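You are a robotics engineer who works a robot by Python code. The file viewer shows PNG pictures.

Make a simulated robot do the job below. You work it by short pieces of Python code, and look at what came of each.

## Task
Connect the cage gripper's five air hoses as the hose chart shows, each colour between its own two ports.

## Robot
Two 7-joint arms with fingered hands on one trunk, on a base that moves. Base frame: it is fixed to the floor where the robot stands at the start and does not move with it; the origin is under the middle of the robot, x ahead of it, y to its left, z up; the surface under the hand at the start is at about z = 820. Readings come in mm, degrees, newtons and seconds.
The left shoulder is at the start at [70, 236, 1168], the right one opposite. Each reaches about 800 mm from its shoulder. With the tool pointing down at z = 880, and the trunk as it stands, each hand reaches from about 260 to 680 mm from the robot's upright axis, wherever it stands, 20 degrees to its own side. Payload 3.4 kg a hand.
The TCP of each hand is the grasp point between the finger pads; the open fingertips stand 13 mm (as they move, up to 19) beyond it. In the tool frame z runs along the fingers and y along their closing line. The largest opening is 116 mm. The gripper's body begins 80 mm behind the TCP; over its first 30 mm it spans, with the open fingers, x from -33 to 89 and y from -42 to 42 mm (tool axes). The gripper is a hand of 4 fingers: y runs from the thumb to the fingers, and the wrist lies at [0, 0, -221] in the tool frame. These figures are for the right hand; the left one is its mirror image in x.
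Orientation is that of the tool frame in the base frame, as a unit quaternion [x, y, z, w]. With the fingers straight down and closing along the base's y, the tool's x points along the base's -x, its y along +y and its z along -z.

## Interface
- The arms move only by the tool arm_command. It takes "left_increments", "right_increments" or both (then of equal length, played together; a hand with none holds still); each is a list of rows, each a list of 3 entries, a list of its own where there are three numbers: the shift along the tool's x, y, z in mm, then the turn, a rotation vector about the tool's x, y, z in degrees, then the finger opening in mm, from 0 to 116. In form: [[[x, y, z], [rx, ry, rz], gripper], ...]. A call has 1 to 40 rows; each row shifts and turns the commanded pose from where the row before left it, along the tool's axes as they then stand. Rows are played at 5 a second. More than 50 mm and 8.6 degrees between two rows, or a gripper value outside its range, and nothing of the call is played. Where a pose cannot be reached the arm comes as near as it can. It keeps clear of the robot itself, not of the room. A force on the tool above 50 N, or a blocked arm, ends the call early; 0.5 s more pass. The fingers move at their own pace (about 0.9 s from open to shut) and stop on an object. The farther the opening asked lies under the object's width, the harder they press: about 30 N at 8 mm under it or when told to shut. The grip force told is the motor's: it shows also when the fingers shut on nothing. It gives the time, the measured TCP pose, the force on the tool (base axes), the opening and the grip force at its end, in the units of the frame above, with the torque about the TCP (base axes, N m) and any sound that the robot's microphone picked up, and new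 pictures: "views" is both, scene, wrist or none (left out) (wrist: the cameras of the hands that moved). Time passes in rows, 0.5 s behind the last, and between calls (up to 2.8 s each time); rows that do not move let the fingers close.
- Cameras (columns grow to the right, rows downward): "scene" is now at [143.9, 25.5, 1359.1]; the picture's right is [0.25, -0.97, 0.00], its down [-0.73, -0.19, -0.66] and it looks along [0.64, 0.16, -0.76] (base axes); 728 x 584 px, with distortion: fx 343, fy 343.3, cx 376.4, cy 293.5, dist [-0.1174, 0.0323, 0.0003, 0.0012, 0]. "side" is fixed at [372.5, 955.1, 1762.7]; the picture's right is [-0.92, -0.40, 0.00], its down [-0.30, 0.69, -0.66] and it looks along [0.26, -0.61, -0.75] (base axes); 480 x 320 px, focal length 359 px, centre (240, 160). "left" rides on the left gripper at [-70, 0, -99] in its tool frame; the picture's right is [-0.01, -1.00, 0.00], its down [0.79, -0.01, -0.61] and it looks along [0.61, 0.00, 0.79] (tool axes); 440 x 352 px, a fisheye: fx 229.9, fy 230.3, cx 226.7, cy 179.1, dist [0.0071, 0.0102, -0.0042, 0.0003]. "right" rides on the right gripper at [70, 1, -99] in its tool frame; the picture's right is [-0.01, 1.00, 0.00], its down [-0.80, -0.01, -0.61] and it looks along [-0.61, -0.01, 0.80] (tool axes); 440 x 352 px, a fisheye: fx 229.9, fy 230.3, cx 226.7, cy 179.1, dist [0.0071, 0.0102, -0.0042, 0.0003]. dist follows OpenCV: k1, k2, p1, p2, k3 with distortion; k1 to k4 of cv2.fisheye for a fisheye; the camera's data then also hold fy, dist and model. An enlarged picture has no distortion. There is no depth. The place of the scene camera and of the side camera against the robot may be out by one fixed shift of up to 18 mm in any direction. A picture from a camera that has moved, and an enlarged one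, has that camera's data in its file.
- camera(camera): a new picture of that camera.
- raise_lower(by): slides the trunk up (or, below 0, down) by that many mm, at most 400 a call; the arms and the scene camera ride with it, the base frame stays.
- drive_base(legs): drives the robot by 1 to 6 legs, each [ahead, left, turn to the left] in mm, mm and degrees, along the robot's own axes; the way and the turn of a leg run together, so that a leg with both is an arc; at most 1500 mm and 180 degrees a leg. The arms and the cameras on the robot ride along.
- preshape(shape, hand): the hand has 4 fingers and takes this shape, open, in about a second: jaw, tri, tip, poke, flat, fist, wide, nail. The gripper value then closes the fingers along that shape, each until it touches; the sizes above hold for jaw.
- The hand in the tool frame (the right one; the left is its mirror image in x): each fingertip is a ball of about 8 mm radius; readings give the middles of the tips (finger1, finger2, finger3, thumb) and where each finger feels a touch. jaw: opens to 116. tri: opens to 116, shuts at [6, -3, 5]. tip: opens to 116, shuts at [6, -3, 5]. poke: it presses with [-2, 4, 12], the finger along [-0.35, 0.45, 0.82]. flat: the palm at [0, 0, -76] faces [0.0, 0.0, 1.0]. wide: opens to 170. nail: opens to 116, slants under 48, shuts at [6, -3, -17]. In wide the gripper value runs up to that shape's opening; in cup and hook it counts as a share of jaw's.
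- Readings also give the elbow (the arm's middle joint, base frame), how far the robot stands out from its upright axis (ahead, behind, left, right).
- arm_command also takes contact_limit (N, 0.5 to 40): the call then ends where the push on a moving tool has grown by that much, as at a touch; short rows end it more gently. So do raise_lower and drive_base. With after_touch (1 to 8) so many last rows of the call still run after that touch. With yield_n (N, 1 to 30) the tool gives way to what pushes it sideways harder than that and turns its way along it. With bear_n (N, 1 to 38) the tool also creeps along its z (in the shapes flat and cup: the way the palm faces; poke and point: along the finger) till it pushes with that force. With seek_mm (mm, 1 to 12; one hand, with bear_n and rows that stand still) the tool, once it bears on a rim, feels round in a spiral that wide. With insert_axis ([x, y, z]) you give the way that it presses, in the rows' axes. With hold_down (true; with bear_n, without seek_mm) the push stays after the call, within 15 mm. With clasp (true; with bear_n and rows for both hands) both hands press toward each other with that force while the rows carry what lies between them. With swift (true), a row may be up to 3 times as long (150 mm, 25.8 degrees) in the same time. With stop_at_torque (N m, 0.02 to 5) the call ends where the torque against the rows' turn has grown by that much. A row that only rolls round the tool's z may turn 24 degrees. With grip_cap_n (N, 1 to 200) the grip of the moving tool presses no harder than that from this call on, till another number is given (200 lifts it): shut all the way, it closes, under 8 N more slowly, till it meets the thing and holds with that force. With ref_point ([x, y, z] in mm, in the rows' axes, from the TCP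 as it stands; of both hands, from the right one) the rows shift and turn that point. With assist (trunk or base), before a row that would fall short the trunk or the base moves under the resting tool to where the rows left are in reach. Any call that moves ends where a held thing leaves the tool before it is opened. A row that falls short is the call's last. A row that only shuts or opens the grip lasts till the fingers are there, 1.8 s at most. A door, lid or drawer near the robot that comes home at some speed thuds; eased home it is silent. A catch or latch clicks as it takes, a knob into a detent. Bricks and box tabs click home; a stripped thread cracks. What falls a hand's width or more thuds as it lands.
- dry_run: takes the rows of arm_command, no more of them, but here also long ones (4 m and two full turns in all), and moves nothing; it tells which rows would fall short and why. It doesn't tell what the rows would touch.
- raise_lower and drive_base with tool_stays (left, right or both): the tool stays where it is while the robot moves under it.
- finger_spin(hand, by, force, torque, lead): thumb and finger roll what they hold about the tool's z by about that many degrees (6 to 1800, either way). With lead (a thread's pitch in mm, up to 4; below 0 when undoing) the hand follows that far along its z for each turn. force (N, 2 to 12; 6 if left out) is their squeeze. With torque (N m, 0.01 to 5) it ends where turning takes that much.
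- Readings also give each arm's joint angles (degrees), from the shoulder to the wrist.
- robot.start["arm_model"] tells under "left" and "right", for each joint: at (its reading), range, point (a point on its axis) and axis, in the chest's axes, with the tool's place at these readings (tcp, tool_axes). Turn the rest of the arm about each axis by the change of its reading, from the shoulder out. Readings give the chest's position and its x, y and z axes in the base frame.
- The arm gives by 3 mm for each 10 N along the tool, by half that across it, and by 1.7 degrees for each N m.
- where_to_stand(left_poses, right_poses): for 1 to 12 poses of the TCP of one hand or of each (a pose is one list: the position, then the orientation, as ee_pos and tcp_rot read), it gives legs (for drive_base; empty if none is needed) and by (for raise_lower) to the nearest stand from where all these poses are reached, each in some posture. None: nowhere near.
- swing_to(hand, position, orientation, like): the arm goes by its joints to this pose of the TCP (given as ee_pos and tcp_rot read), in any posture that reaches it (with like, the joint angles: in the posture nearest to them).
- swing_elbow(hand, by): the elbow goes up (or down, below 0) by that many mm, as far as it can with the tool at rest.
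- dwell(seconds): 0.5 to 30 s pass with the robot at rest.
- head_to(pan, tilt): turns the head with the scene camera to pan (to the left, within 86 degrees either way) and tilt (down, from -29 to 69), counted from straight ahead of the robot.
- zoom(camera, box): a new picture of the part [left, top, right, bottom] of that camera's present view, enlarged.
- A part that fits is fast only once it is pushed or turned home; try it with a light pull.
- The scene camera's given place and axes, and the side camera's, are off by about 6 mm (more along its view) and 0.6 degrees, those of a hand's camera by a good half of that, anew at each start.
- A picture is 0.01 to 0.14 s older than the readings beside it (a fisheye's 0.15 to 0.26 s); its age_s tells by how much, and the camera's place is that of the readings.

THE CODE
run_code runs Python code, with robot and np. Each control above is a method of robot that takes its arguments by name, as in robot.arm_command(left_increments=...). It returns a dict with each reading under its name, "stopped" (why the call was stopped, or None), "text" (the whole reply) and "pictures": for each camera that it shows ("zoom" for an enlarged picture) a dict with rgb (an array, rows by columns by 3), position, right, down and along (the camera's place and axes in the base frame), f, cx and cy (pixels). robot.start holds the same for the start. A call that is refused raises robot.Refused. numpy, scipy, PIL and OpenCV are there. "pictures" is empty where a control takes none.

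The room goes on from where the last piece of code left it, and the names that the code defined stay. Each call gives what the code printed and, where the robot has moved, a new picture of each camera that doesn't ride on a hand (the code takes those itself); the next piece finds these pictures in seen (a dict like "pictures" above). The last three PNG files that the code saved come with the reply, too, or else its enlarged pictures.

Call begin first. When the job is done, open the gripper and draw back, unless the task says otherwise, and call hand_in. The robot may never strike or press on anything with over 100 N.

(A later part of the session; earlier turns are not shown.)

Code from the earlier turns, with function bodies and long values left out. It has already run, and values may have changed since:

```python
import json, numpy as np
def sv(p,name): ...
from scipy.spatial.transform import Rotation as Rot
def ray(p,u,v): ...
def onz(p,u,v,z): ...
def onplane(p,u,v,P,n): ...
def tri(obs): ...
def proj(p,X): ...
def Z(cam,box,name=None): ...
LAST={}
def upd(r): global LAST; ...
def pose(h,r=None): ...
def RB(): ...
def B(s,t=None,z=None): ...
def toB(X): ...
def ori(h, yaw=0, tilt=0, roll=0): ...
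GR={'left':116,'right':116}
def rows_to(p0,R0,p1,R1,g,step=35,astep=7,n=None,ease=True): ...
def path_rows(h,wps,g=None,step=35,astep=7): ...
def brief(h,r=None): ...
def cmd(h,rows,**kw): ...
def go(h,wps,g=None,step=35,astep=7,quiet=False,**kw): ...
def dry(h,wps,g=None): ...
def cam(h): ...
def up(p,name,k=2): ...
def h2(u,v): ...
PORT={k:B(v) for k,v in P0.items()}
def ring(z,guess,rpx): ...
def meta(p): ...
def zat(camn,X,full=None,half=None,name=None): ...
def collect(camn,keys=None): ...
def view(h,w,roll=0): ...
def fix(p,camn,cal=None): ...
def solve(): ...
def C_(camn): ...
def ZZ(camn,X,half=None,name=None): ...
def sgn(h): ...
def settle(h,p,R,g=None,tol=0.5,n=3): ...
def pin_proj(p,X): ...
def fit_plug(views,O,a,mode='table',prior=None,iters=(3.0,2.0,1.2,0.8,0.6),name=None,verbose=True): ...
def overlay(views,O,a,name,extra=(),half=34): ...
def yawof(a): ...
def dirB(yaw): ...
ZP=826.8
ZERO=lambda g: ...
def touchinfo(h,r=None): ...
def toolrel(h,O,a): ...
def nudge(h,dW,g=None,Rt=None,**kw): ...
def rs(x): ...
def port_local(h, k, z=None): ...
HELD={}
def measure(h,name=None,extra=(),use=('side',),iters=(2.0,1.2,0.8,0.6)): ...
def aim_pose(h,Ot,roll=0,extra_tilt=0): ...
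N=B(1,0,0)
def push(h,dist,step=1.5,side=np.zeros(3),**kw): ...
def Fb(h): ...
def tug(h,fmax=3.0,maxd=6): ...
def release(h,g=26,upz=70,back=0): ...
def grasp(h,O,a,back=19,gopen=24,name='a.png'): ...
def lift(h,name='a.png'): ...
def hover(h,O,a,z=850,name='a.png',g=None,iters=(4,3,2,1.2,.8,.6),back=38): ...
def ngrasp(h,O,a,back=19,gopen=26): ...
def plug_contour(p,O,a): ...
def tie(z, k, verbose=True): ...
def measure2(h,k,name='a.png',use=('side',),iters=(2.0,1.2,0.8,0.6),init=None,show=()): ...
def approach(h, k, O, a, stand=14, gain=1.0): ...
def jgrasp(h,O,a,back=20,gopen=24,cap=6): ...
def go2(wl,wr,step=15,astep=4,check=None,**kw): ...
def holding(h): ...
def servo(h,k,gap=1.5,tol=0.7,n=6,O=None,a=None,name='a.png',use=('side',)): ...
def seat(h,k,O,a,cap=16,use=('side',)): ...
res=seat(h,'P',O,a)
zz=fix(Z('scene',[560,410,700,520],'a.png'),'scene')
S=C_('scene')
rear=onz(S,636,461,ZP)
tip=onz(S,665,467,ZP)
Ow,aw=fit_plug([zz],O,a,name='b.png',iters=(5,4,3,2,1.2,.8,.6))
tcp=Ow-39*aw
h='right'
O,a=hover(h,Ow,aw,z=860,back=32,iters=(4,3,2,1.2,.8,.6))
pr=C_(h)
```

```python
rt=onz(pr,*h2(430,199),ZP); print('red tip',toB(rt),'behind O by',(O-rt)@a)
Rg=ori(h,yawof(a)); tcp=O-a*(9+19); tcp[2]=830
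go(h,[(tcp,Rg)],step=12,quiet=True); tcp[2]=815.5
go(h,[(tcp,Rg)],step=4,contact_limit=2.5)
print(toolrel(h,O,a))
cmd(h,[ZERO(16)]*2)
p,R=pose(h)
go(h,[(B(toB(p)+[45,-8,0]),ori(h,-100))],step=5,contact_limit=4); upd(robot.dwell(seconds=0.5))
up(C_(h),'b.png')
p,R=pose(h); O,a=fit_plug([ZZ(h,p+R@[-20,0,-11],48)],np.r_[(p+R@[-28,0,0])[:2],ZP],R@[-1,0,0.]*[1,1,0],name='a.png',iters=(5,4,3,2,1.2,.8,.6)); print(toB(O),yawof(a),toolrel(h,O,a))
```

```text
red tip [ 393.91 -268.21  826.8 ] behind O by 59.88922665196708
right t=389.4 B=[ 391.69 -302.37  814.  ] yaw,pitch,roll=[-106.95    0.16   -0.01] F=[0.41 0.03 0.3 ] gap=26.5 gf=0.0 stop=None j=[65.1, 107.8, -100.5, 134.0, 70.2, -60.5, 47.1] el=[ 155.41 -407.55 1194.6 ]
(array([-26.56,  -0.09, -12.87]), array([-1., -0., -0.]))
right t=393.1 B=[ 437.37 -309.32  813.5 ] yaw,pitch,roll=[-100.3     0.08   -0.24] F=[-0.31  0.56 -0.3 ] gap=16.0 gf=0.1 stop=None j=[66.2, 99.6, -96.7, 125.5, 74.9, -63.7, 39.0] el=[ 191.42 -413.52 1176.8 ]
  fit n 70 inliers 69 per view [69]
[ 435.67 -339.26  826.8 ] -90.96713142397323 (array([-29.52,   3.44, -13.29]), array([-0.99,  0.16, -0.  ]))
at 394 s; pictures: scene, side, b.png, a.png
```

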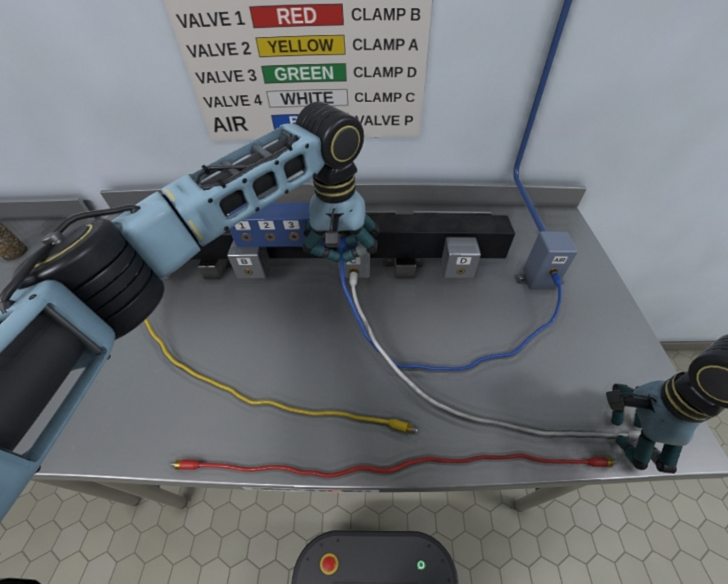

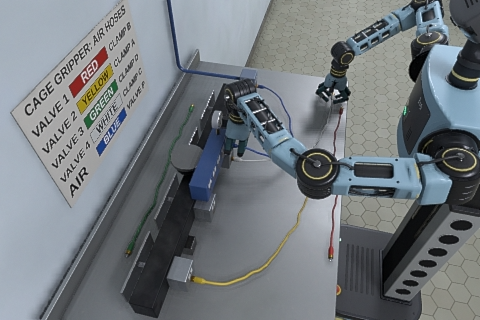

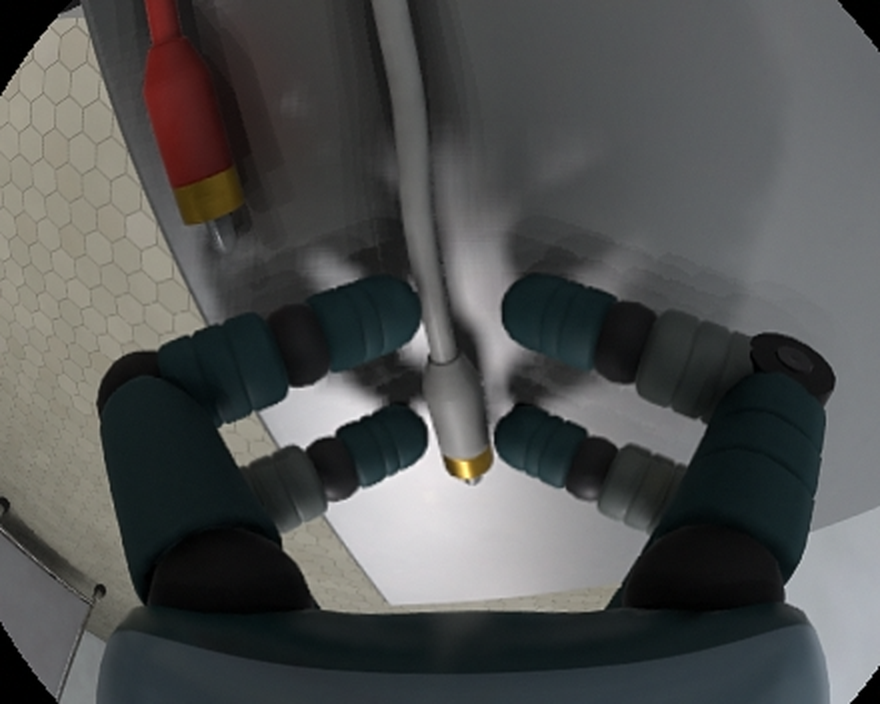

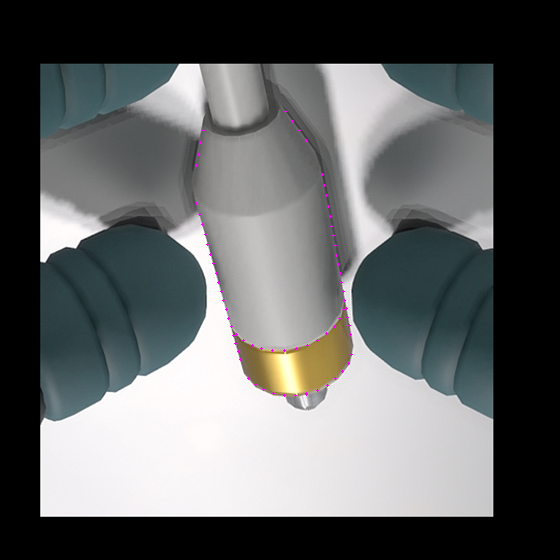

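```python
def ngrasp_here(h,O,a,back=20,gopen=21):
    Rg=ori(h,yawof(a),0); tcp=O-a*(back+19); tcp[2]=815
    go(h,[(tcp,Rg)],g=gopen,step=5,astep=3,quiet=True); upd(robot.dwell(seconds=0.5))
    for i in range(3):
        O,a=fit_plug([ZZ(h,O-12*a,45)],O,a,iters=(4,3,2,1.2,.8,.6)); o,al=toolrel(h,O,a); print('  rel',o,al)
        ex=o[0]-sgn(h)*(back+19)
        if abs(ex)<2: break
        p,R=pose(h); nudge(h,R@np.array([ex,0,0])*0.6)
    r=cmd(h,[ZERO(gopen)]*7,bear_n=3); print(' ',brief(h)[:125]); print('  ',touchinfo(h))
    r=cmd(h,[ZERO(0)]*7,bear_n=3,grip_cap_n=6); print('  ',r[h+'_grasp_force'],touchinfo(h))
    r=cmd(h,[ZERO(0)]*5); print(' ',brief(h)[:125]); print('  ',touchinfo(h))
    o,al=toolrel(h,O,a); HELD[h]=(np.array([o[0],0,o[2]]),np.array([sgn(h),0,0.]))
    return O,a
O,a=ngrasp_here(h,O,a); print(HELD[h]); lift(h,'b.png')
```

```text
fit n 64 inliers 51 per view [51]
  rel [-37.99  -6.27 -12.05] [-1.   -0.03 -0.  ]
  right t=397.1 B=[ 435.72 -301.92  811.8 ] yaw,pitch,roll=[-90.81  -0.07  -0.09] F=[-0.15  0.34  0.9 ] gap=21.2 gf=0.0 stop=No
   tips [[19.1, 19.7, -17.8], [-19.1, 18.9, -17.8], [-19.0, -18.7, -16.8], [17.8, -17.7, -16.9]] touch [[17.9, 16.2, -8.1], None, [-18.6, -16.9, -8.3], [14.3, -15.9, -8.4]]
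   5.8 tips [[19.5, 9.9, -17.1], [-19.3, 13.1, -18.0], [-19.3, -12.3, -18.0], [19.2, -9.3, -16.9]] touch [None, [-18.4, 6.4, -16.8], [-18.8, -6.2, -17.1], [14.3, -4.9, -8.5]]
  right t=400.0 B=[ 435.39 -301.46  811.9 ] yaw,pitch,roll=[-90.81   0.09  -0.07] F=[ 0.18 -0.68  1.19] gap=4.4 gf=6.2 stop=Non
   tips [[19.5, 9.9, -17.1], [-19.3, 13.1, -18.0], [-19.3, -12.3, -18.0], [19.2, -9.3, -16.9]] touch [None, [-18.7, 6.9, -16.8], [-19.2, -6.3, -17.7], [14.8, -5.5, -7.5]]
(array([-36.17,   0.  , -14.95]), array([-1.,  0.,  0.]))
  lifted 6.3 tips [[19.5, 9.9, -17.1], [-19.3, 13.1, -18.0], [-19.3, -12.3, -18.0], [19.2, -9.3, -16.9]] touch [None, [-17.9, 7.4, -15.9], [-19.3, -6.1, -17.4], None]
  fit n 31 inliers 28 per view [28]
  held (array([-31.  ,  -0.13, -15.13]), array([-0.95, -0.  ,  0.3 ])) O [ 435.06 -331.8   849.68] a [-0.02 -0.95 -0.31]
at 402 s; pictures: scene, side, b.png
```

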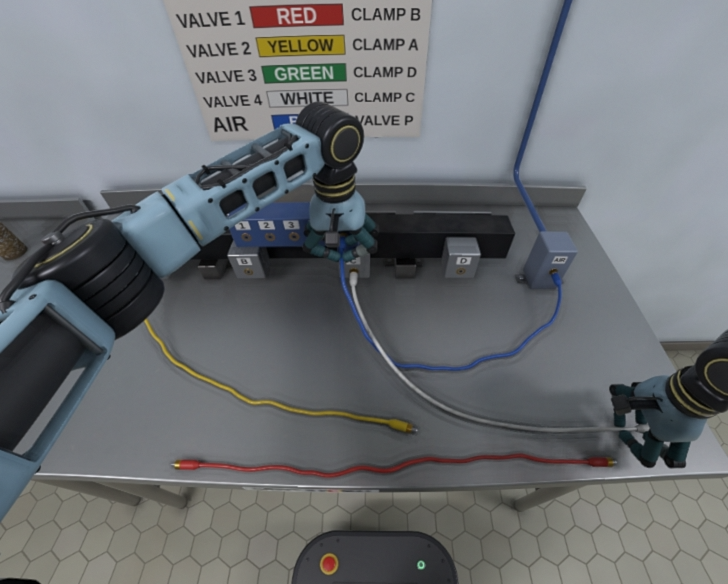

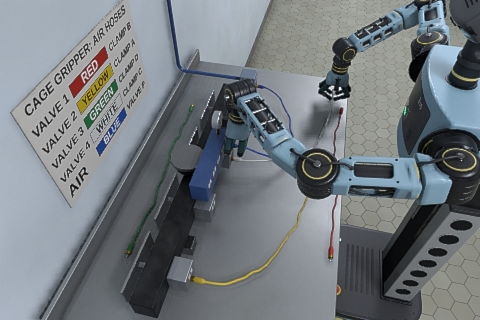

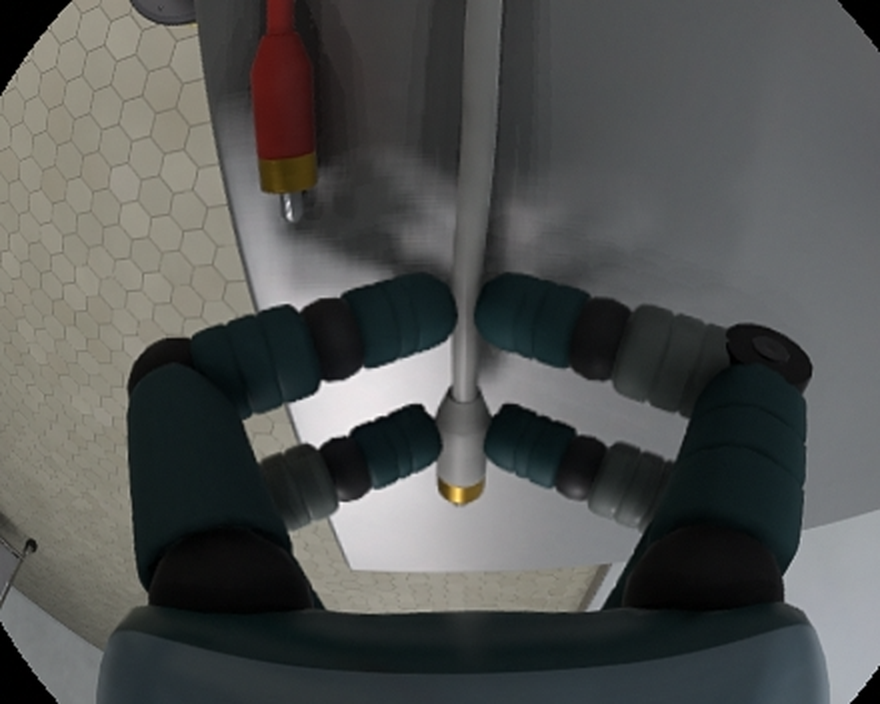

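```python
HELD['right']=(np.array([-40,0,-14.]),np.array([-1,0,0.])); measure('right',name='a.png',use=())
h='left'; print(tug(h,fmax=2.0,maxd=9))
release(h,upz=45,back=30)
go(h,[(B(640,300,1020),ori(h,20)),(B(580,520,1020),ori(h,30))])
sv(Z('side',[190,125,270,180]),'c.png')
h='right'
p1,R1=aim_pose(h,PORT['4'],roll=-13); print(toB(p1))
print(dry(h,[(B(470,-230,930),ori(h,-80)),(B(560,-30,1020),ori(h,-30)),(B(640,170,1000),ori(h,0,0,-13)),(p1,R1)]))
```

```text
fit n 49 inliers 49 per view [49]
  held (array([-38.64,  -0.36, -15.85]), array([-1.  , -0.02,  0.04])) O [ 434.72 -339.45  850.39] a [-0.03 -1.   -0.04]
  tug [(1.0, -9.5, 717.5), (2.0, -7.0, 717.3), (3.0, -4.7, 717.2), (3.5, -4.0, 717.1), (4.0, -2.6, 717.0), (4.5, -0.6, 716.8), (5.0, 2.3, 716.8)]
True
left t=411.5 B=[674.17 149.93 984.1 ] yaw,pitch,roll=[-0.47 -2.16 -0.29] F=[0.76 0.88 0.  ] gap=25.9 gf=0.2 stop=None j=[80.2, 17.9, -70.3, 78.3, 75.4, -102.6, -33.1] el=[ 482.45  388.81 1138.8 ]
left t=415.3 B=[ 581.95  519.36 1018.7 ] yaw,pitch,roll=[29.73  0.03  0.25] F=[ 0.01 -0.51 -1.  ] gap=25.9 gf=0.1 stop=None j=[77.9, 79.4, -65.0, 99.9, 90.0, -103.4, -39.7] el=[ 292.13  594.97 1173.9 ]
[714.57 189.54 937.16]
right hand would fall short: row 9 (row 9: joint 2 at its end (1 is at the shoulder); short by 78.0 mm and 2.0 degrees; no clear posture reaches the last pose from here; it does with the base 71.0 mm ahead and 71.0 to the left; it does with the tool turned by [25.0, -16.0, 6.0] degrees about the base axes; with assist the robot looks for a place from which the rows are in reach)
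right fingertips at the last pose, as now bent (base frame): [[649.0, 319.0, 952.0], [686.0, 329.0, 953.0], [691.0, 305.0, 959.0], [653.0, 300.0, 956.0]]
at 415 s; pictures: scene, side, a.png, c.png
```

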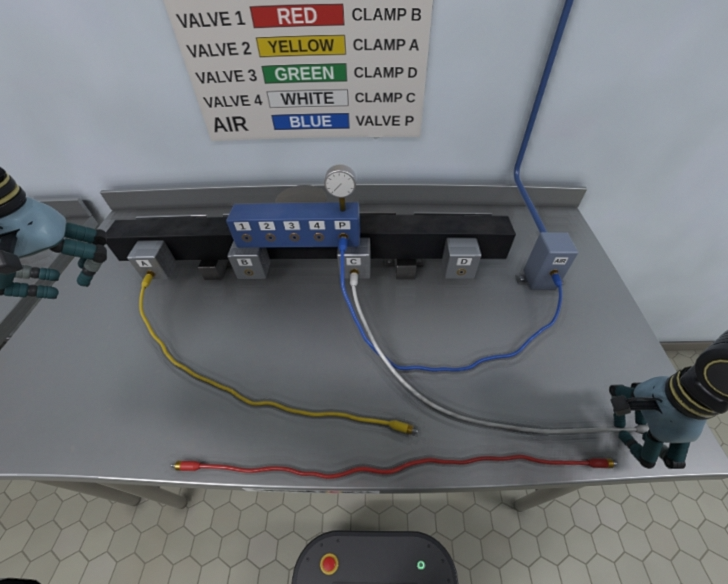

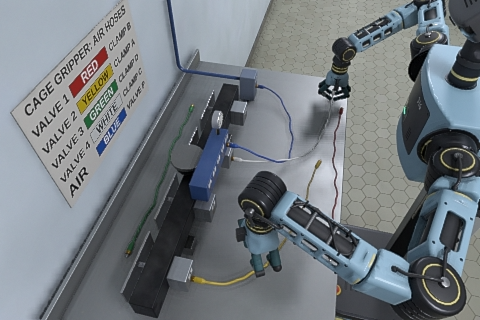

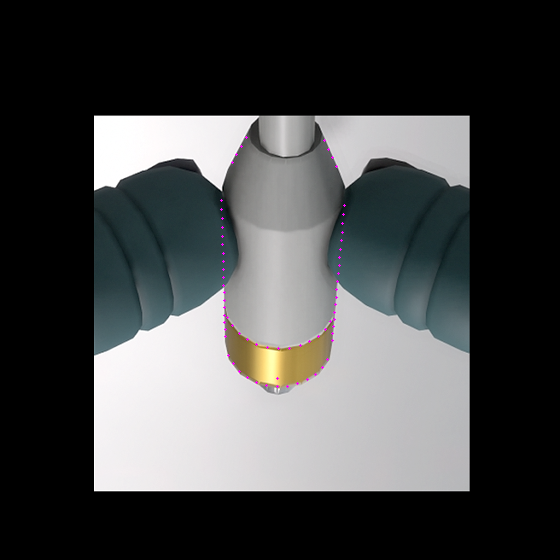

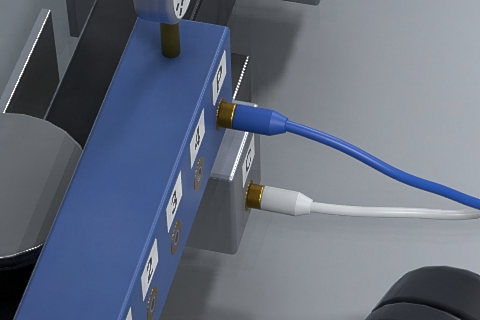

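```python
go('left',[(B(540,420,1050),ori('left',30))])
go(h,[(B(450,-250,890),ori(h,-85)),(B(520,-130,980),ori(h,-50))],step=15,astep=4); assert holding(h)
r=upd(robot.drive_base(legs=[[40,200,0]])); print(r['stopped'],r['robot x, y, heading'],touchinfo(h)); print(brief(h)); print(brief('left'))
p1,R1=aim_pose(h,PORT['4']-N*40,roll=-13)
wps=[(B(620,170,990),ori(h,-15,0,-8)),(p1,R1)]
print(dry(h,wps+[(p1+N*45,R1)]))
```

```text
left t=416.6 B=[ 542.16  419.82 1052.1 ] yaw,pitch,roll=[29.73 -0.04  0.11] F=[ 0.31  0.05 -0.5 ] gap=25.9 gf=0.1 stop=None j=[80.9, 75.5, -60.1, 116.6, 97.5, -109.7, -17.9] el=[ 311.71  588.51 1165.7 ]
right t=421.5 B=[ 519.24 -131.44  980.6 ] yaw,pitch,roll=[-49.88  -0.4   -0.1 ] F=[-0.31 -0.05  0.3 ] gap=4.6 gf=6.1 stop=None j=[80.1, 65.4, -73.1, 127.5, 91.2, -98.8, 20.9] el=[ 346.61 -379.27 1154.5 ]
None [132.3, 326.6, 9.4] tips [[19.1, 9.3, -18.1], [-19.3, 13.1, -18.0], [-19.3, -12.3, -18.0], [19.2, -9.3, -16.9]] touch [None, [-18.0, 7.0, -16.3], [-19.1, -6.3, -17.1], None]
right t=423.8 B=[559.9   70.89 979.8 ] yaw,pitch,roll=[-49.88  -0.4   -0.1 ] F=[ 0.   0.  -0.6] gap=4.6 gf=6.0 stop=None j=[80.1, 65.4, -73.1, 127.5, 91.2, -98.9, 20.9] el=[ 386.69 -177.35 1155.6 ]
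left t=423.8 B=[ 582.72  621.55 1052.2 ] yaw,pitch,roll=[29.73  0.11  0.04] F=[ 0.97  0.34 -0.6 ] gap=25.9 gf=0.1 stop=None j=[80.2, 75.9, -59.7, 117.0, 97.6, -109.4, -18.1] el=[ 351.66  794.91 1170.1 ]
every row is in reach
right fingertips at the last pose, as now bent (base frame): [[655.0, 320.0, 953.0], [692.0, 331.0, 953.0], [697.0, 307.0, 959.0], [659.0, 302.0, 956.0]]
at 424 s; pictures: scene, side
```

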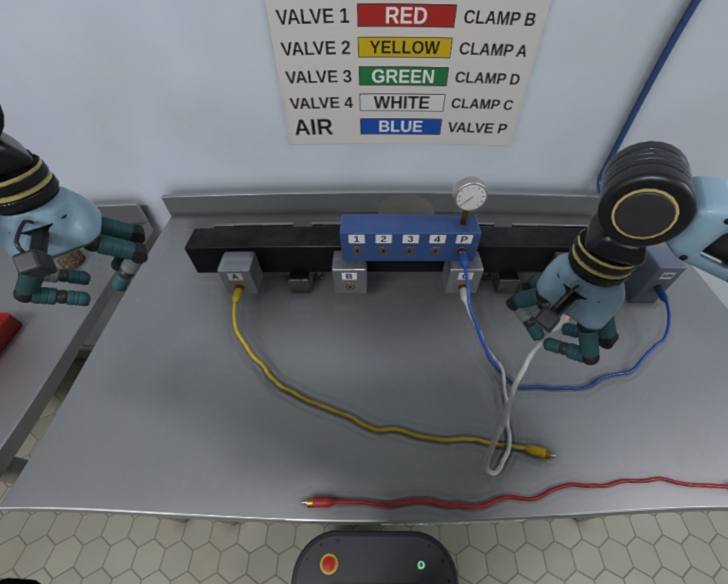

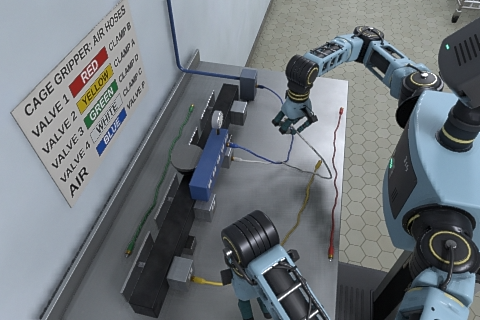

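```python
go(h,wps,step=15,astep=4); upd(robot.dwell(seconds=0.6)); print(touchinfo(h))
O,a=measure2(h,'4',iters=(3,2,1.2,.8,.6),show=('scene',)); up(C_(h),'b.png')
```

```text
right t=427.3 B=[674.46 191.2  939.3 ] yaw,pitch,roll=[  1.29  -1.85 -12.99] F=[-0.42  0.48 -0.8 ] gap=4.6 gf=5.9 stop=None j=[88.1, 23.9, -90.6, 90.1, 80.9, -99.5, -26.0] el=[ 511.44  -26.54 1163.1 ]
tips [[19.1, 9.3, -18.1], [-19.3, 13.1, -18.0], [-19.3, -12.3, -18.0], [19.2, -9.3, -16.9]] touch [None, [-18.2, 6.7, -17.3], [-19.5, -6.1, -17.0], None]
  ring offset [-0.76 -1.13] inl 60 of 60
  fit n 87 inliers 54 per view [32, 22]
  held (array([-41.41,   1.2 , -12.34]), array([-1.  , -0.01,  0.03])) a [1.   0.01 0.  ] tip-port [-28.08   3.21  -0.92]
at 428 s; pictures: scene, side, a.png, b.png
```

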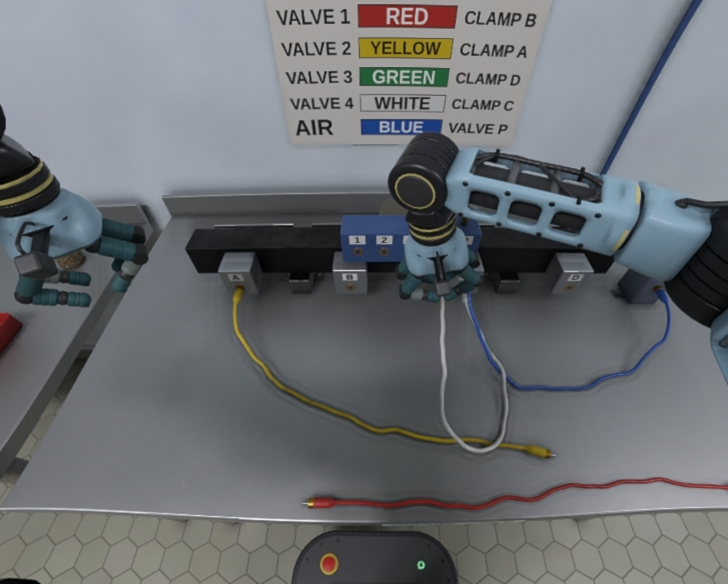

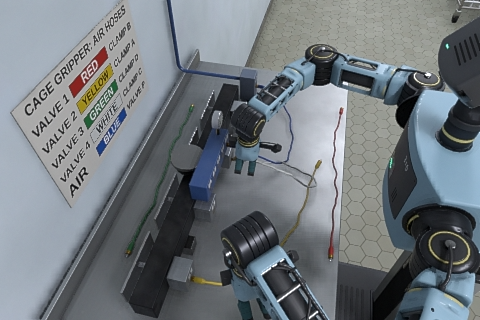

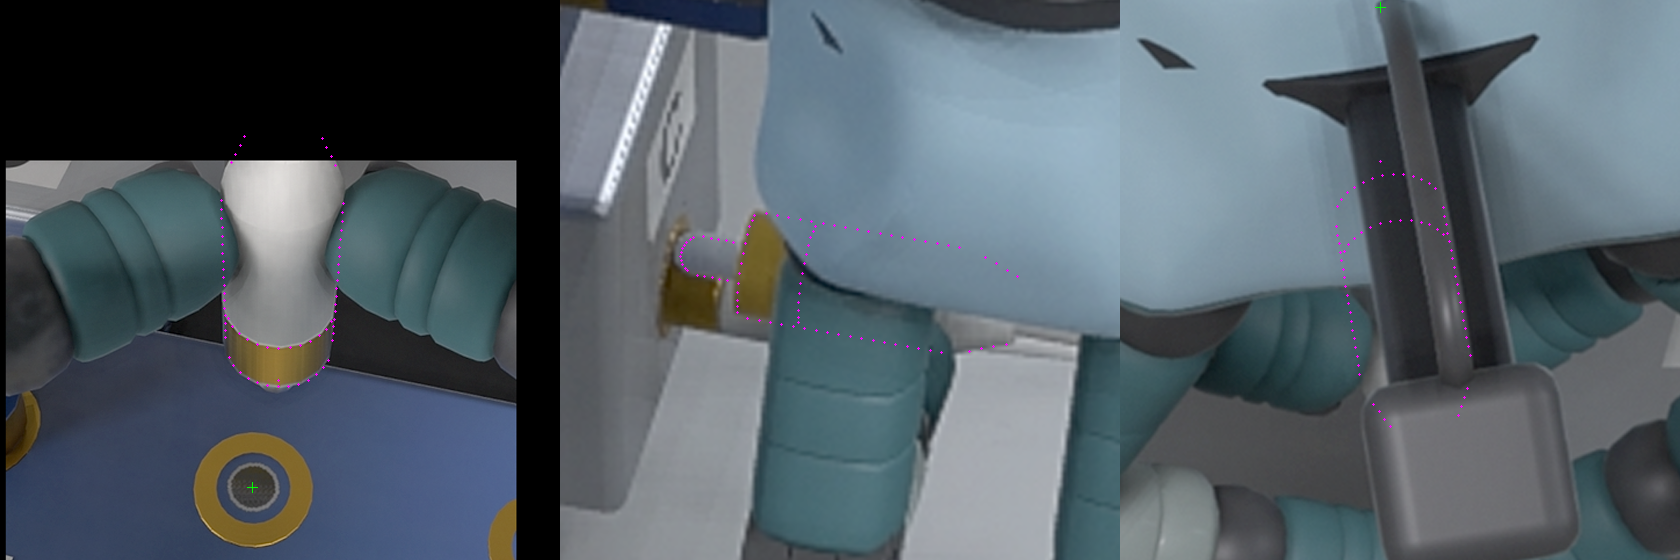

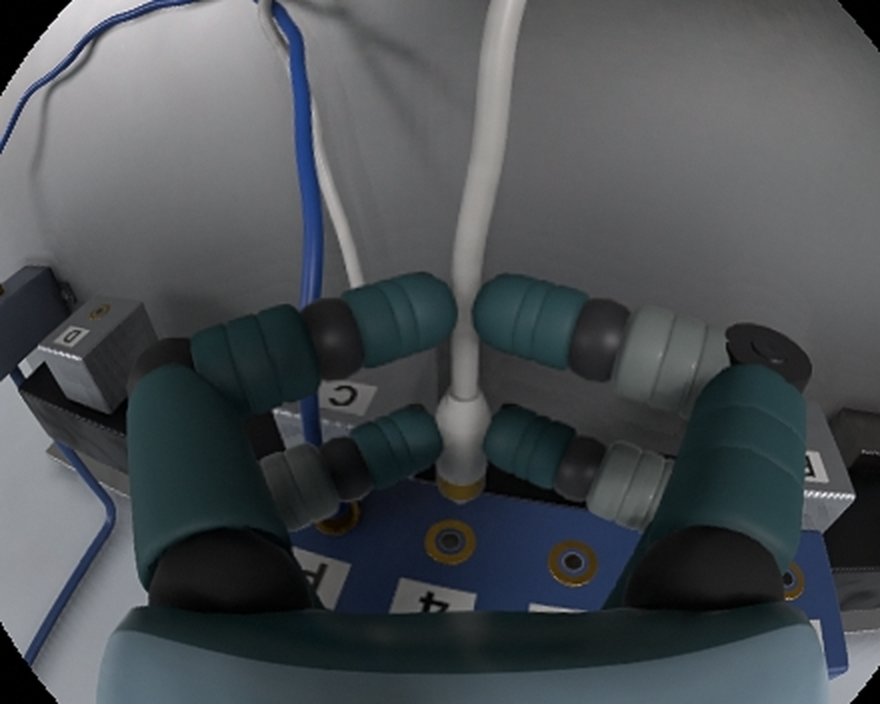

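```python
def approach(h,k,O,a,stand=14,gain=1.0):
    p,R=pose(h); ax=np.cross(a,N); Rr=Rot.from_rotvec(ax*gain).as_matrix()
    R1=Rr@R; p1=PORT[k]-N*stand-Rr@(O-p)
    r=go(h,[(p1,R1)],step=4,astep=3,quiet=True,contact_limit=3); print('  stop:',r['stopped']); upd(robot.dwell(seconds=0.5)); print(brief(h)[:130],touchinfo(h))
approach(h,'4',O,a,gain=0,stand=14)
O,a,ok=servo(h,'4'); print(ok,touchinfo(h)); up(C_(h),'b.png')
```

```text
stop: None
right t=430.9 B=[698.27 186.84 939.1 ] yaw,pitch,roll=[  1.32  -2.08 -13.01] F=[-0.31  0.17  0.06] gap=4.6 gf=6.3 stop=None j=[88. tips [[19.1, 9.3, -18.1], [-19.3, 13.1, -18.0], [-19.3, -12.3, -18.0], [19.2, -9.3, -16.9]] touch [None, [-17.9, 7.2, -17.2], [-19.1, -5.7, -17.0], None]
  ring offset [-0.73 -0.98] inl 47 of 53
  fit n 87 inliers 73 per view [39, 34]
  held (array([-41.46,   0.64, -12.71]), array([-1.,  0., -0.])) a [1.   0.03 0.04] tip-port [-4.38 -1.52  0.09]
  ring offset [-0.89 -0.05] inl 47 of 54
  fit n 88 inliers 69 per view [41, 28]
  held (array([-42.29,   0.16, -13.54]), array([-1.  , -0.  , -0.01])) a [1.   0.02 0.04] tip-port [-3.11 -0.75 -0.35]
  ring offset [-0.99 -0.7 ] inl 41 of 52
  fit n 87 inliers 76 per view [40, 36]
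  held (array([-41.38,   0.29, -12.37]), array([-1.  , -0.02,  0.01])) a [1.   0.01 0.03] tip-port [-1.96  0.02  0.28]
True tips [[19.1, 9.3, -18.1], [-19.3, 13.1, -18.0], [-19.3, -12.3, -18.0], [19.2, -9.3, -16.9]] touch [None, [-17.9, 7.3, -17.1], [-19.5, -5.7, -16.8], None]
at 433 s; pictures: scene, side, a.png, b.png
```

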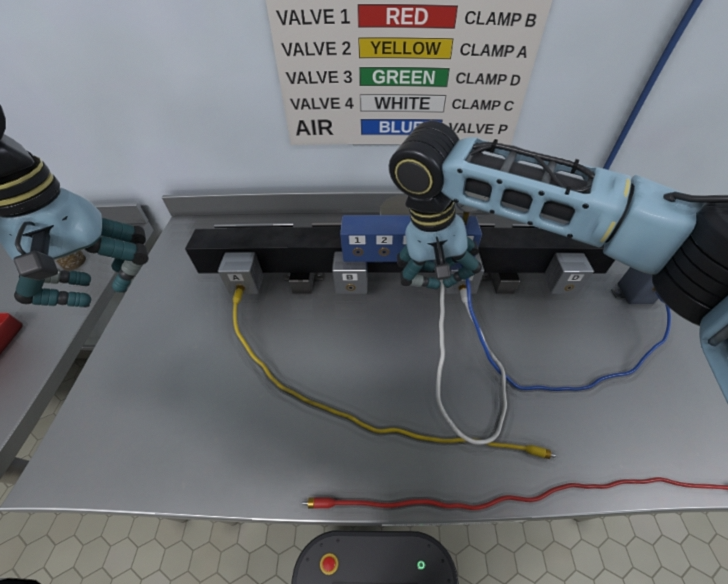

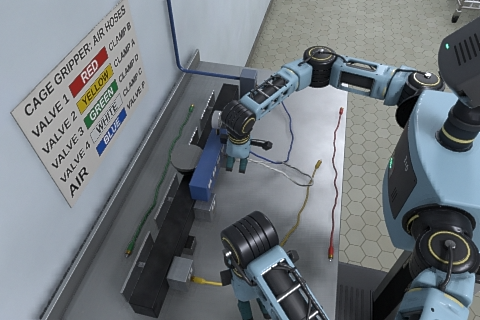

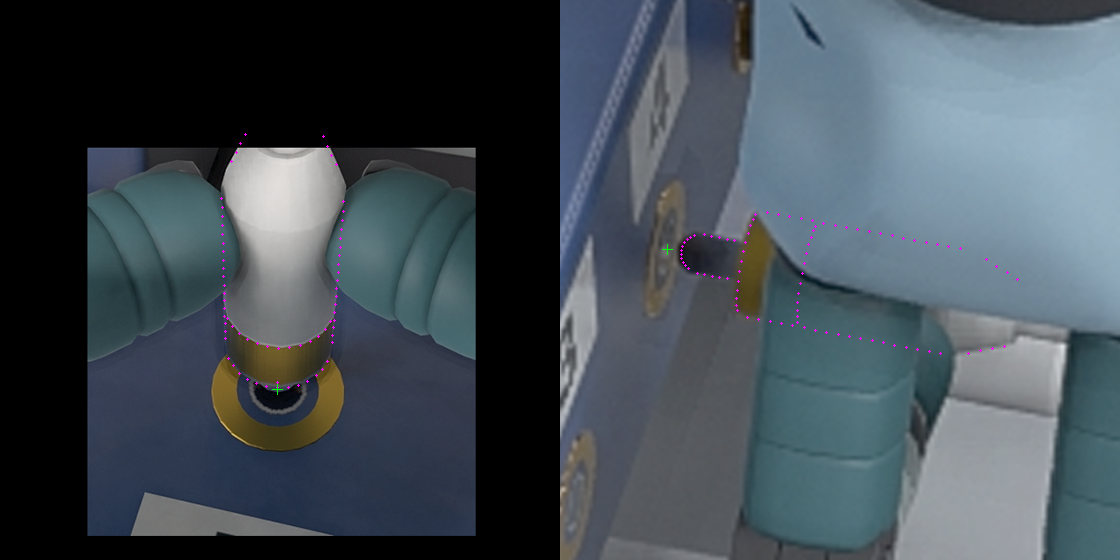

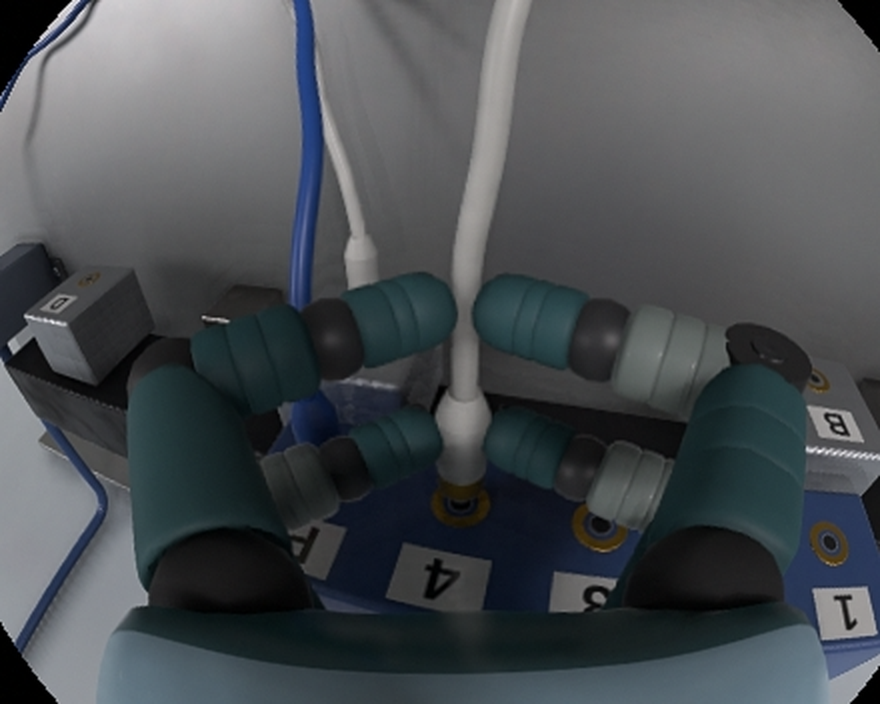

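```python
res=seat(h,'4',O,a); print(res)
upd(robot.dwell(seconds=0.5)); print(Fb(h))
O,a=measure2(h,'4',show=('scene',))
```

```text
O now [746.34 192.14 952.88] F [-2.45  0.53 -0.3 ] stop stopped in row 6 (right hand): the force on the tool changed by as muc
  depth 3.13582844250523 15.6 tips [[19.1, 8.5, -17.9], [-19.1, 12.1, -18.3], [-19.3, -11.0, -18.7], [19.3, -7.6, -17.1]] touch [None, [-17.9, 6.7, -15.9], [-18.3, -5.5, -17.3], None]
  !! heard: snap
  O now [753.29 193.85 952.65] F [-11.07  -0.61   0.8 ] stop 
   snap right t=438.1 B=[712.48 189.75 939.1 ] yaw,pitch,roll=[  1.45  -2.18 -13.02] F=[-11.07  -0.61   0.8 ] gap=3.7 gf=15.7 stop=None j= tips [[19.1, 8.5, -17.9], [-19.1, 12.1, -18.3], [-19.3, -11.0, -18.7], [19.3, -7.6, -17.1]] touch [None, [-17.8, 6.9, -16.5], [-19.1, -7.0, -16.9], None]
snap
[-12.23  -0.4    0.95]
  ring offset [-0.97 -1.02] inl 37 of 39
  fit n 75 inliers 34 per view [23, 11]
  held (array([-40.35,   0.66, -15.01]), array([-1.  ,  0.01, -0.07])) a [0.99 0.05 0.1 ] tip-port [8.63 2.44 2.89]
at 439 s; pictures: scene, side, a.png
```

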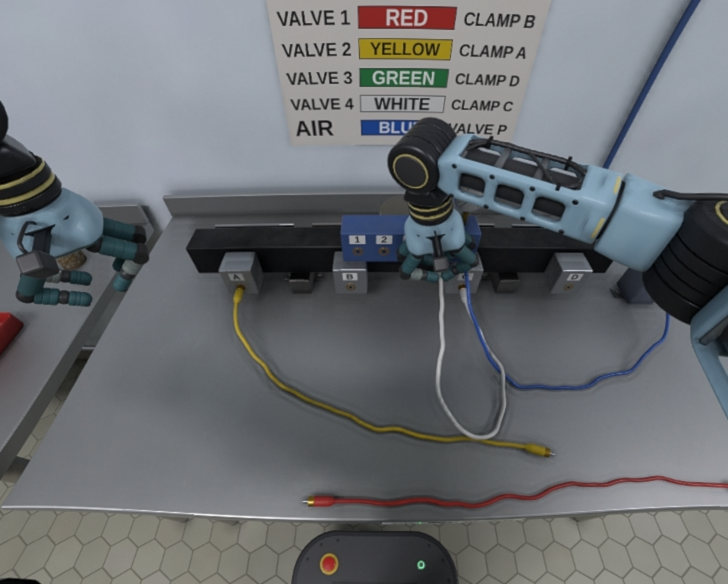

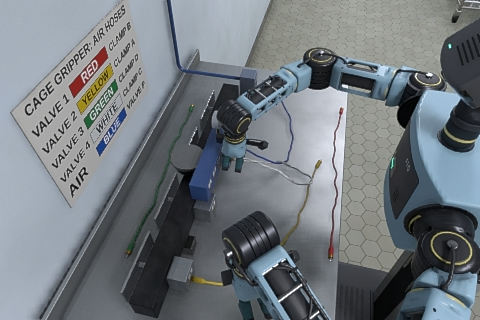

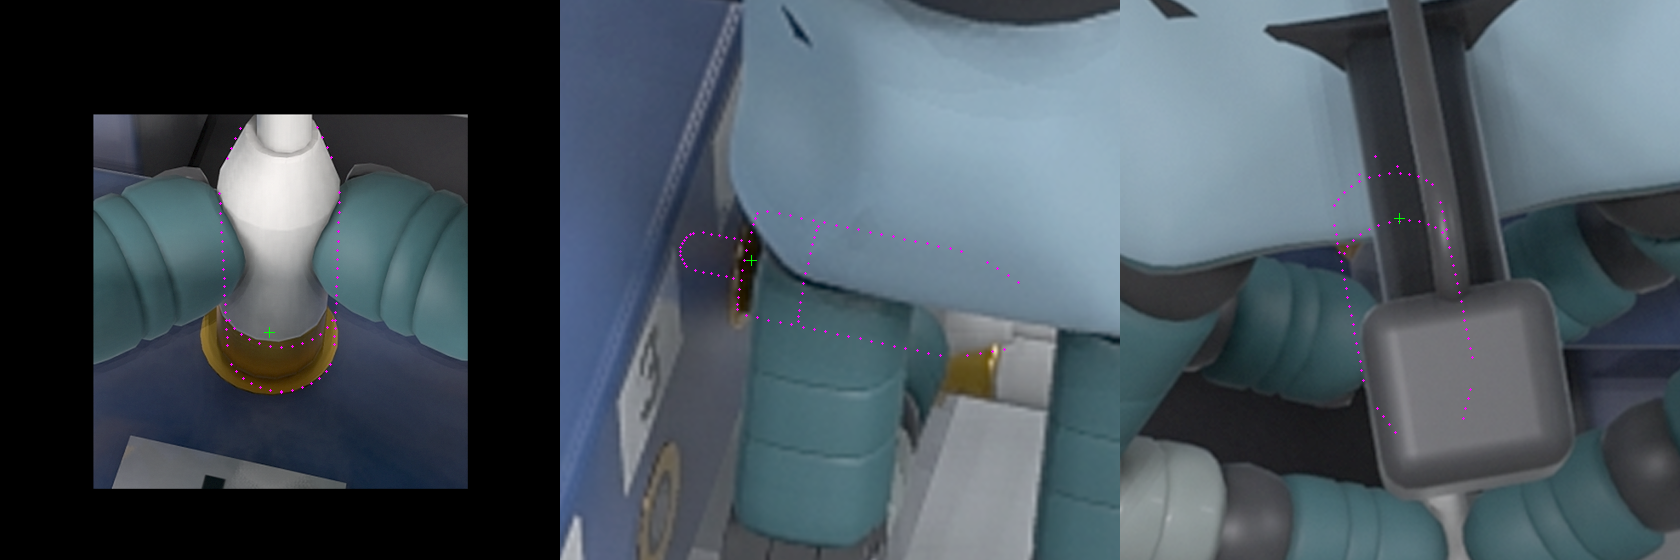

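```python
def release(h,g=21,upz=50,back=30):
    p,R=pose(h)
    f=Fb(h)[0]
    if f>1: cmd(h,[[list(map(float,R.T@(N*min(1.2,f*0.25)))),[0,0,0],GR[h]]])
    cmd(h,[ZERO(g),ZERO(g),ZERO(g)]); print('  ',touchinfo(h))
    p,R=pose(h); u=-R[:,2]
    go(h,[(p+u*25-N*3,R),(p+u*upz-N*(12+back),R)],step=12,contact_limit=4)
print(tug(h,fmax=2.0,maxd=9)); release(h); cmd(h,[ZERO(26)],grip_cap_n=200)
go(h,[(B(640,120,1060),ori(h,0))])
sv(Z('side',[190,125,290,205]),'c.png')
zg=fix(Z('side',[110,90,250,280],'a.png'),'side')
SD=C_('side')
print('green L',toB(onz(SD,128,257,ZP)),'green R',toB(onz(SD,193,104,ZP)))
print('backsplash foot',toB(onz(SD,60,319,820)),toB(onz(SD,196,72,820)))
```

```text
tug [(1.0, -11.8, 712.5), (2.0, -9.0, 712.4), (3.0, -6.3, 712.2), (4.0, -4.1, 710.5), (4.5, -2.8, 710.3), (5.0, -1.1, 710.2), (5.5, 0.8, 710.0), (6.0, 2.5, 712.1)]
True
   tips [[18.4, 19.0, -17.1], [-18.7, 18.9, -16.6], [-19.4, -18.7, -16.9], [19.1, -18.6, -16.8]] touch None
right t=449.4 B=[668.78 198.79 988.8 ] yaw,pitch,roll=[  1.43  -2.06 -13.01] F=[-1.37 -0.27 -0.5 ] gap=21.4 gf=0.1 stop=None j=[93.8, 23.2, -89.3, 91.1, 86.2, -103.1, -24.7] el=[ 511.5  -23.3 1191.7]
right t=451.3 B=[ 638.47  119.82 1059.  ] yaw,pitch,roll=[ 0.09 -0.02  0.23] F=[-0.09  0.63 -0.7 ] gap=24.9 gf=0.1 stop=None j=[95.4, 45.9, -77.7, 103.4, 97.7, -104.4, -31.6] el=[ 458.61 -115.89 1200.1 ]
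green L [944.08 512.65 826.8 ] green R [ 972.38 -151.92  826.8 ]
backsplash foot [1040.62  702.16  820.  ] [1030.29 -369.47  820.  ]
at 451 s; pictures: scene, side, c.png, a.png
```

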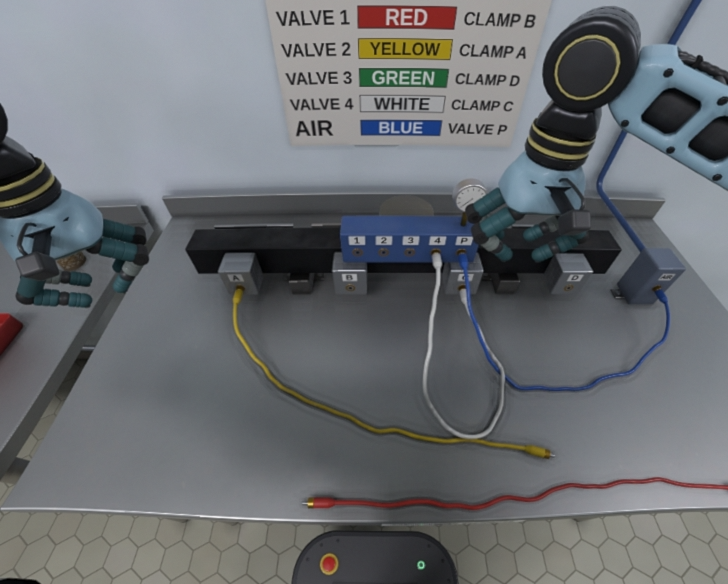

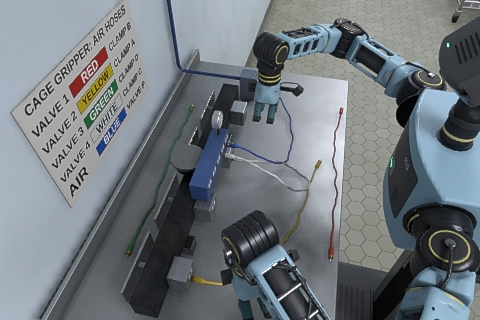

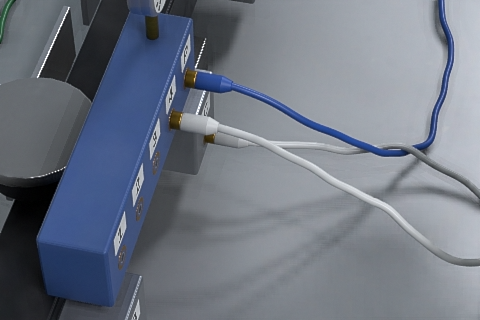

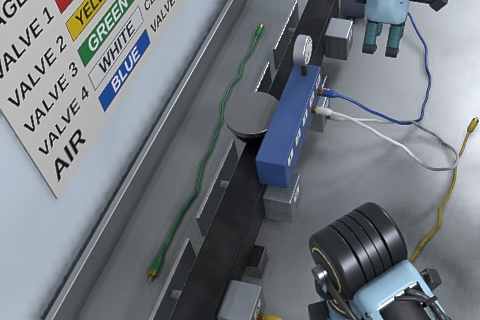

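```python
def pq(p,R): return list(map(float,p))+list(map(float,Rot.from_matrix(R).as_quat()))
print(robot.where_to_stand(left_poses=[pq(B(945,474,812),ori('left',92))])['text'])
print(robot.where_to_stand(right_poses=[pq(B(945,474,812),ori('right',92))])['text'])
h='left'
wps=[(B(480,640,1000),ori(h,-60,30))]
print(dry(h,[(B(500,680,1000),ori(h,-60,0)),(B(470,640,960),ori(h,-110,30))]))
print(dry(h,[(B(700,600,1100),ori(h,30,0)),(B(850,520,1100),ori(h,0,0))]))
Z('side',[300,60,480,300],'a.png');
```

```text
legs: [[225.0, -75.0, 0.0]]
by: -100.0
legs: [[150.0, 150.0, 0.0], [0.0, 0.0, 30.0]]
by: -100.0
every row is in reach
left fingertips at the last pose, as now bent (base frame): [[338.0, 739.0, 965.0], [332.0, 707.0, 985.0], [373.0, 699.0, 984.0], [379.0, 731.0, 965.0]]
left hand would fall short: row 4 (row 4: the arm is stretched; short by 36.0 mm and 7.0 degrees; no clear posture reaches the last pose from here; it does with the base 100.0 mm ahead and 0.0 to the left; it does with the tool turned by [25.0, -17.0, 0.0] degrees about the base axes; with assist the robot looks for a place from which the rows are in reach)
left fingertips at the last pose, as now bent (base frame): [[734.0, 633.0, 1118.0], [771.0, 640.0, 1119.0], [764.0, 681.0, 1118.0], [726.0, 675.0, 1118.0]]
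at 451 s; pictures: scene, side, a.png
```

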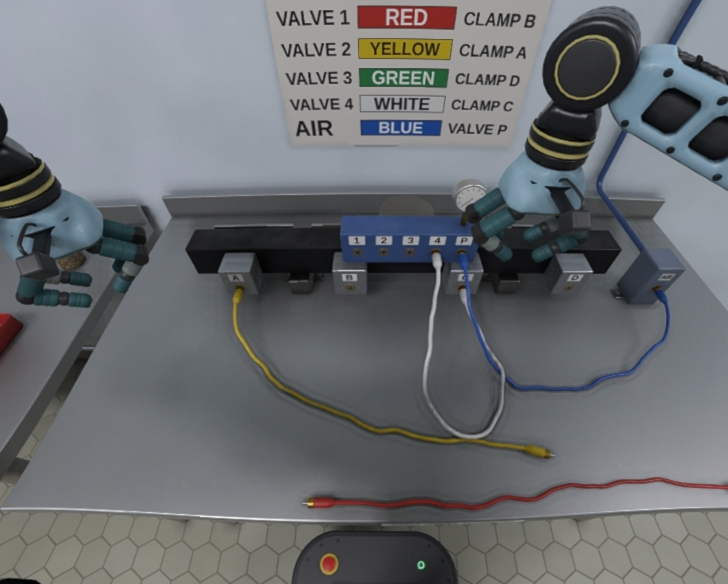

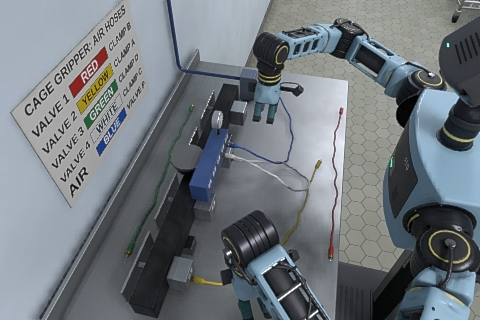

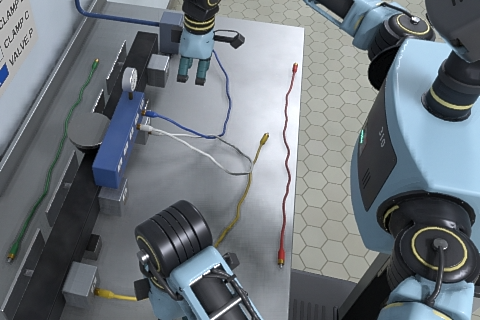

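```python
go(h,[(B(500,680,1000),ori(h,-60,0)),(B(470,640,960),ori(h,-110,30))],g=40)
r=upd(robot.preshape(shape='jaw',hand=h)); upd(robot.dwell(seconds=0.5))
pb1=C_(h); up(pb1,'a.png'); print(toB(pb1['position']),toB(LAST['chest position']),LAST['stands out'])
go(h,[(B(440,680,900),ori(h,-115,25))],g=116); upd(robot.dwell(seconds=0.5))
pb2=C_(h); up(pb2,'b.png')
```

```text
left t=456.7 B=[471.48 638.51 962.8 ] yaw,pitch,roll=[-108.04  -29.27   -0.55] F=[ 0.87 -0.25  1.1 ] gap=40.3 gf=0.1 stop=None j=[156.7, 123.3, -141.8, 123.8, 101.0, -114.8, -172.5] el=[ 225.7  771.7 1039.8]
[ 503.89  747.55 1014.08] [ 185.87  299.32 1173.5 ] [506.0, 263.0, 543.0, 481.0]
  !! left hand out of reach, approached as far as the arm can: row 1 (row 1: joint 6, 7 at its end (1 is at the shoulder); short by 26.0 mm and 3.0 degrees)
left t=458.6 B=[471.75 638.36 962.3 ] yaw,pitch,roll=[-108.04  -29.27   -0.55] F=[-0.1   0.02 -1.  ] gap=115.2 gf=0.0 stop=None j=[156.6, 123.3, -141.9, 123.8, 101.0, -114.6, -172.5] el=[ 225.7  771.7 1039.8]
at 459 s; pictures: scene, side, a.png, b.png
```

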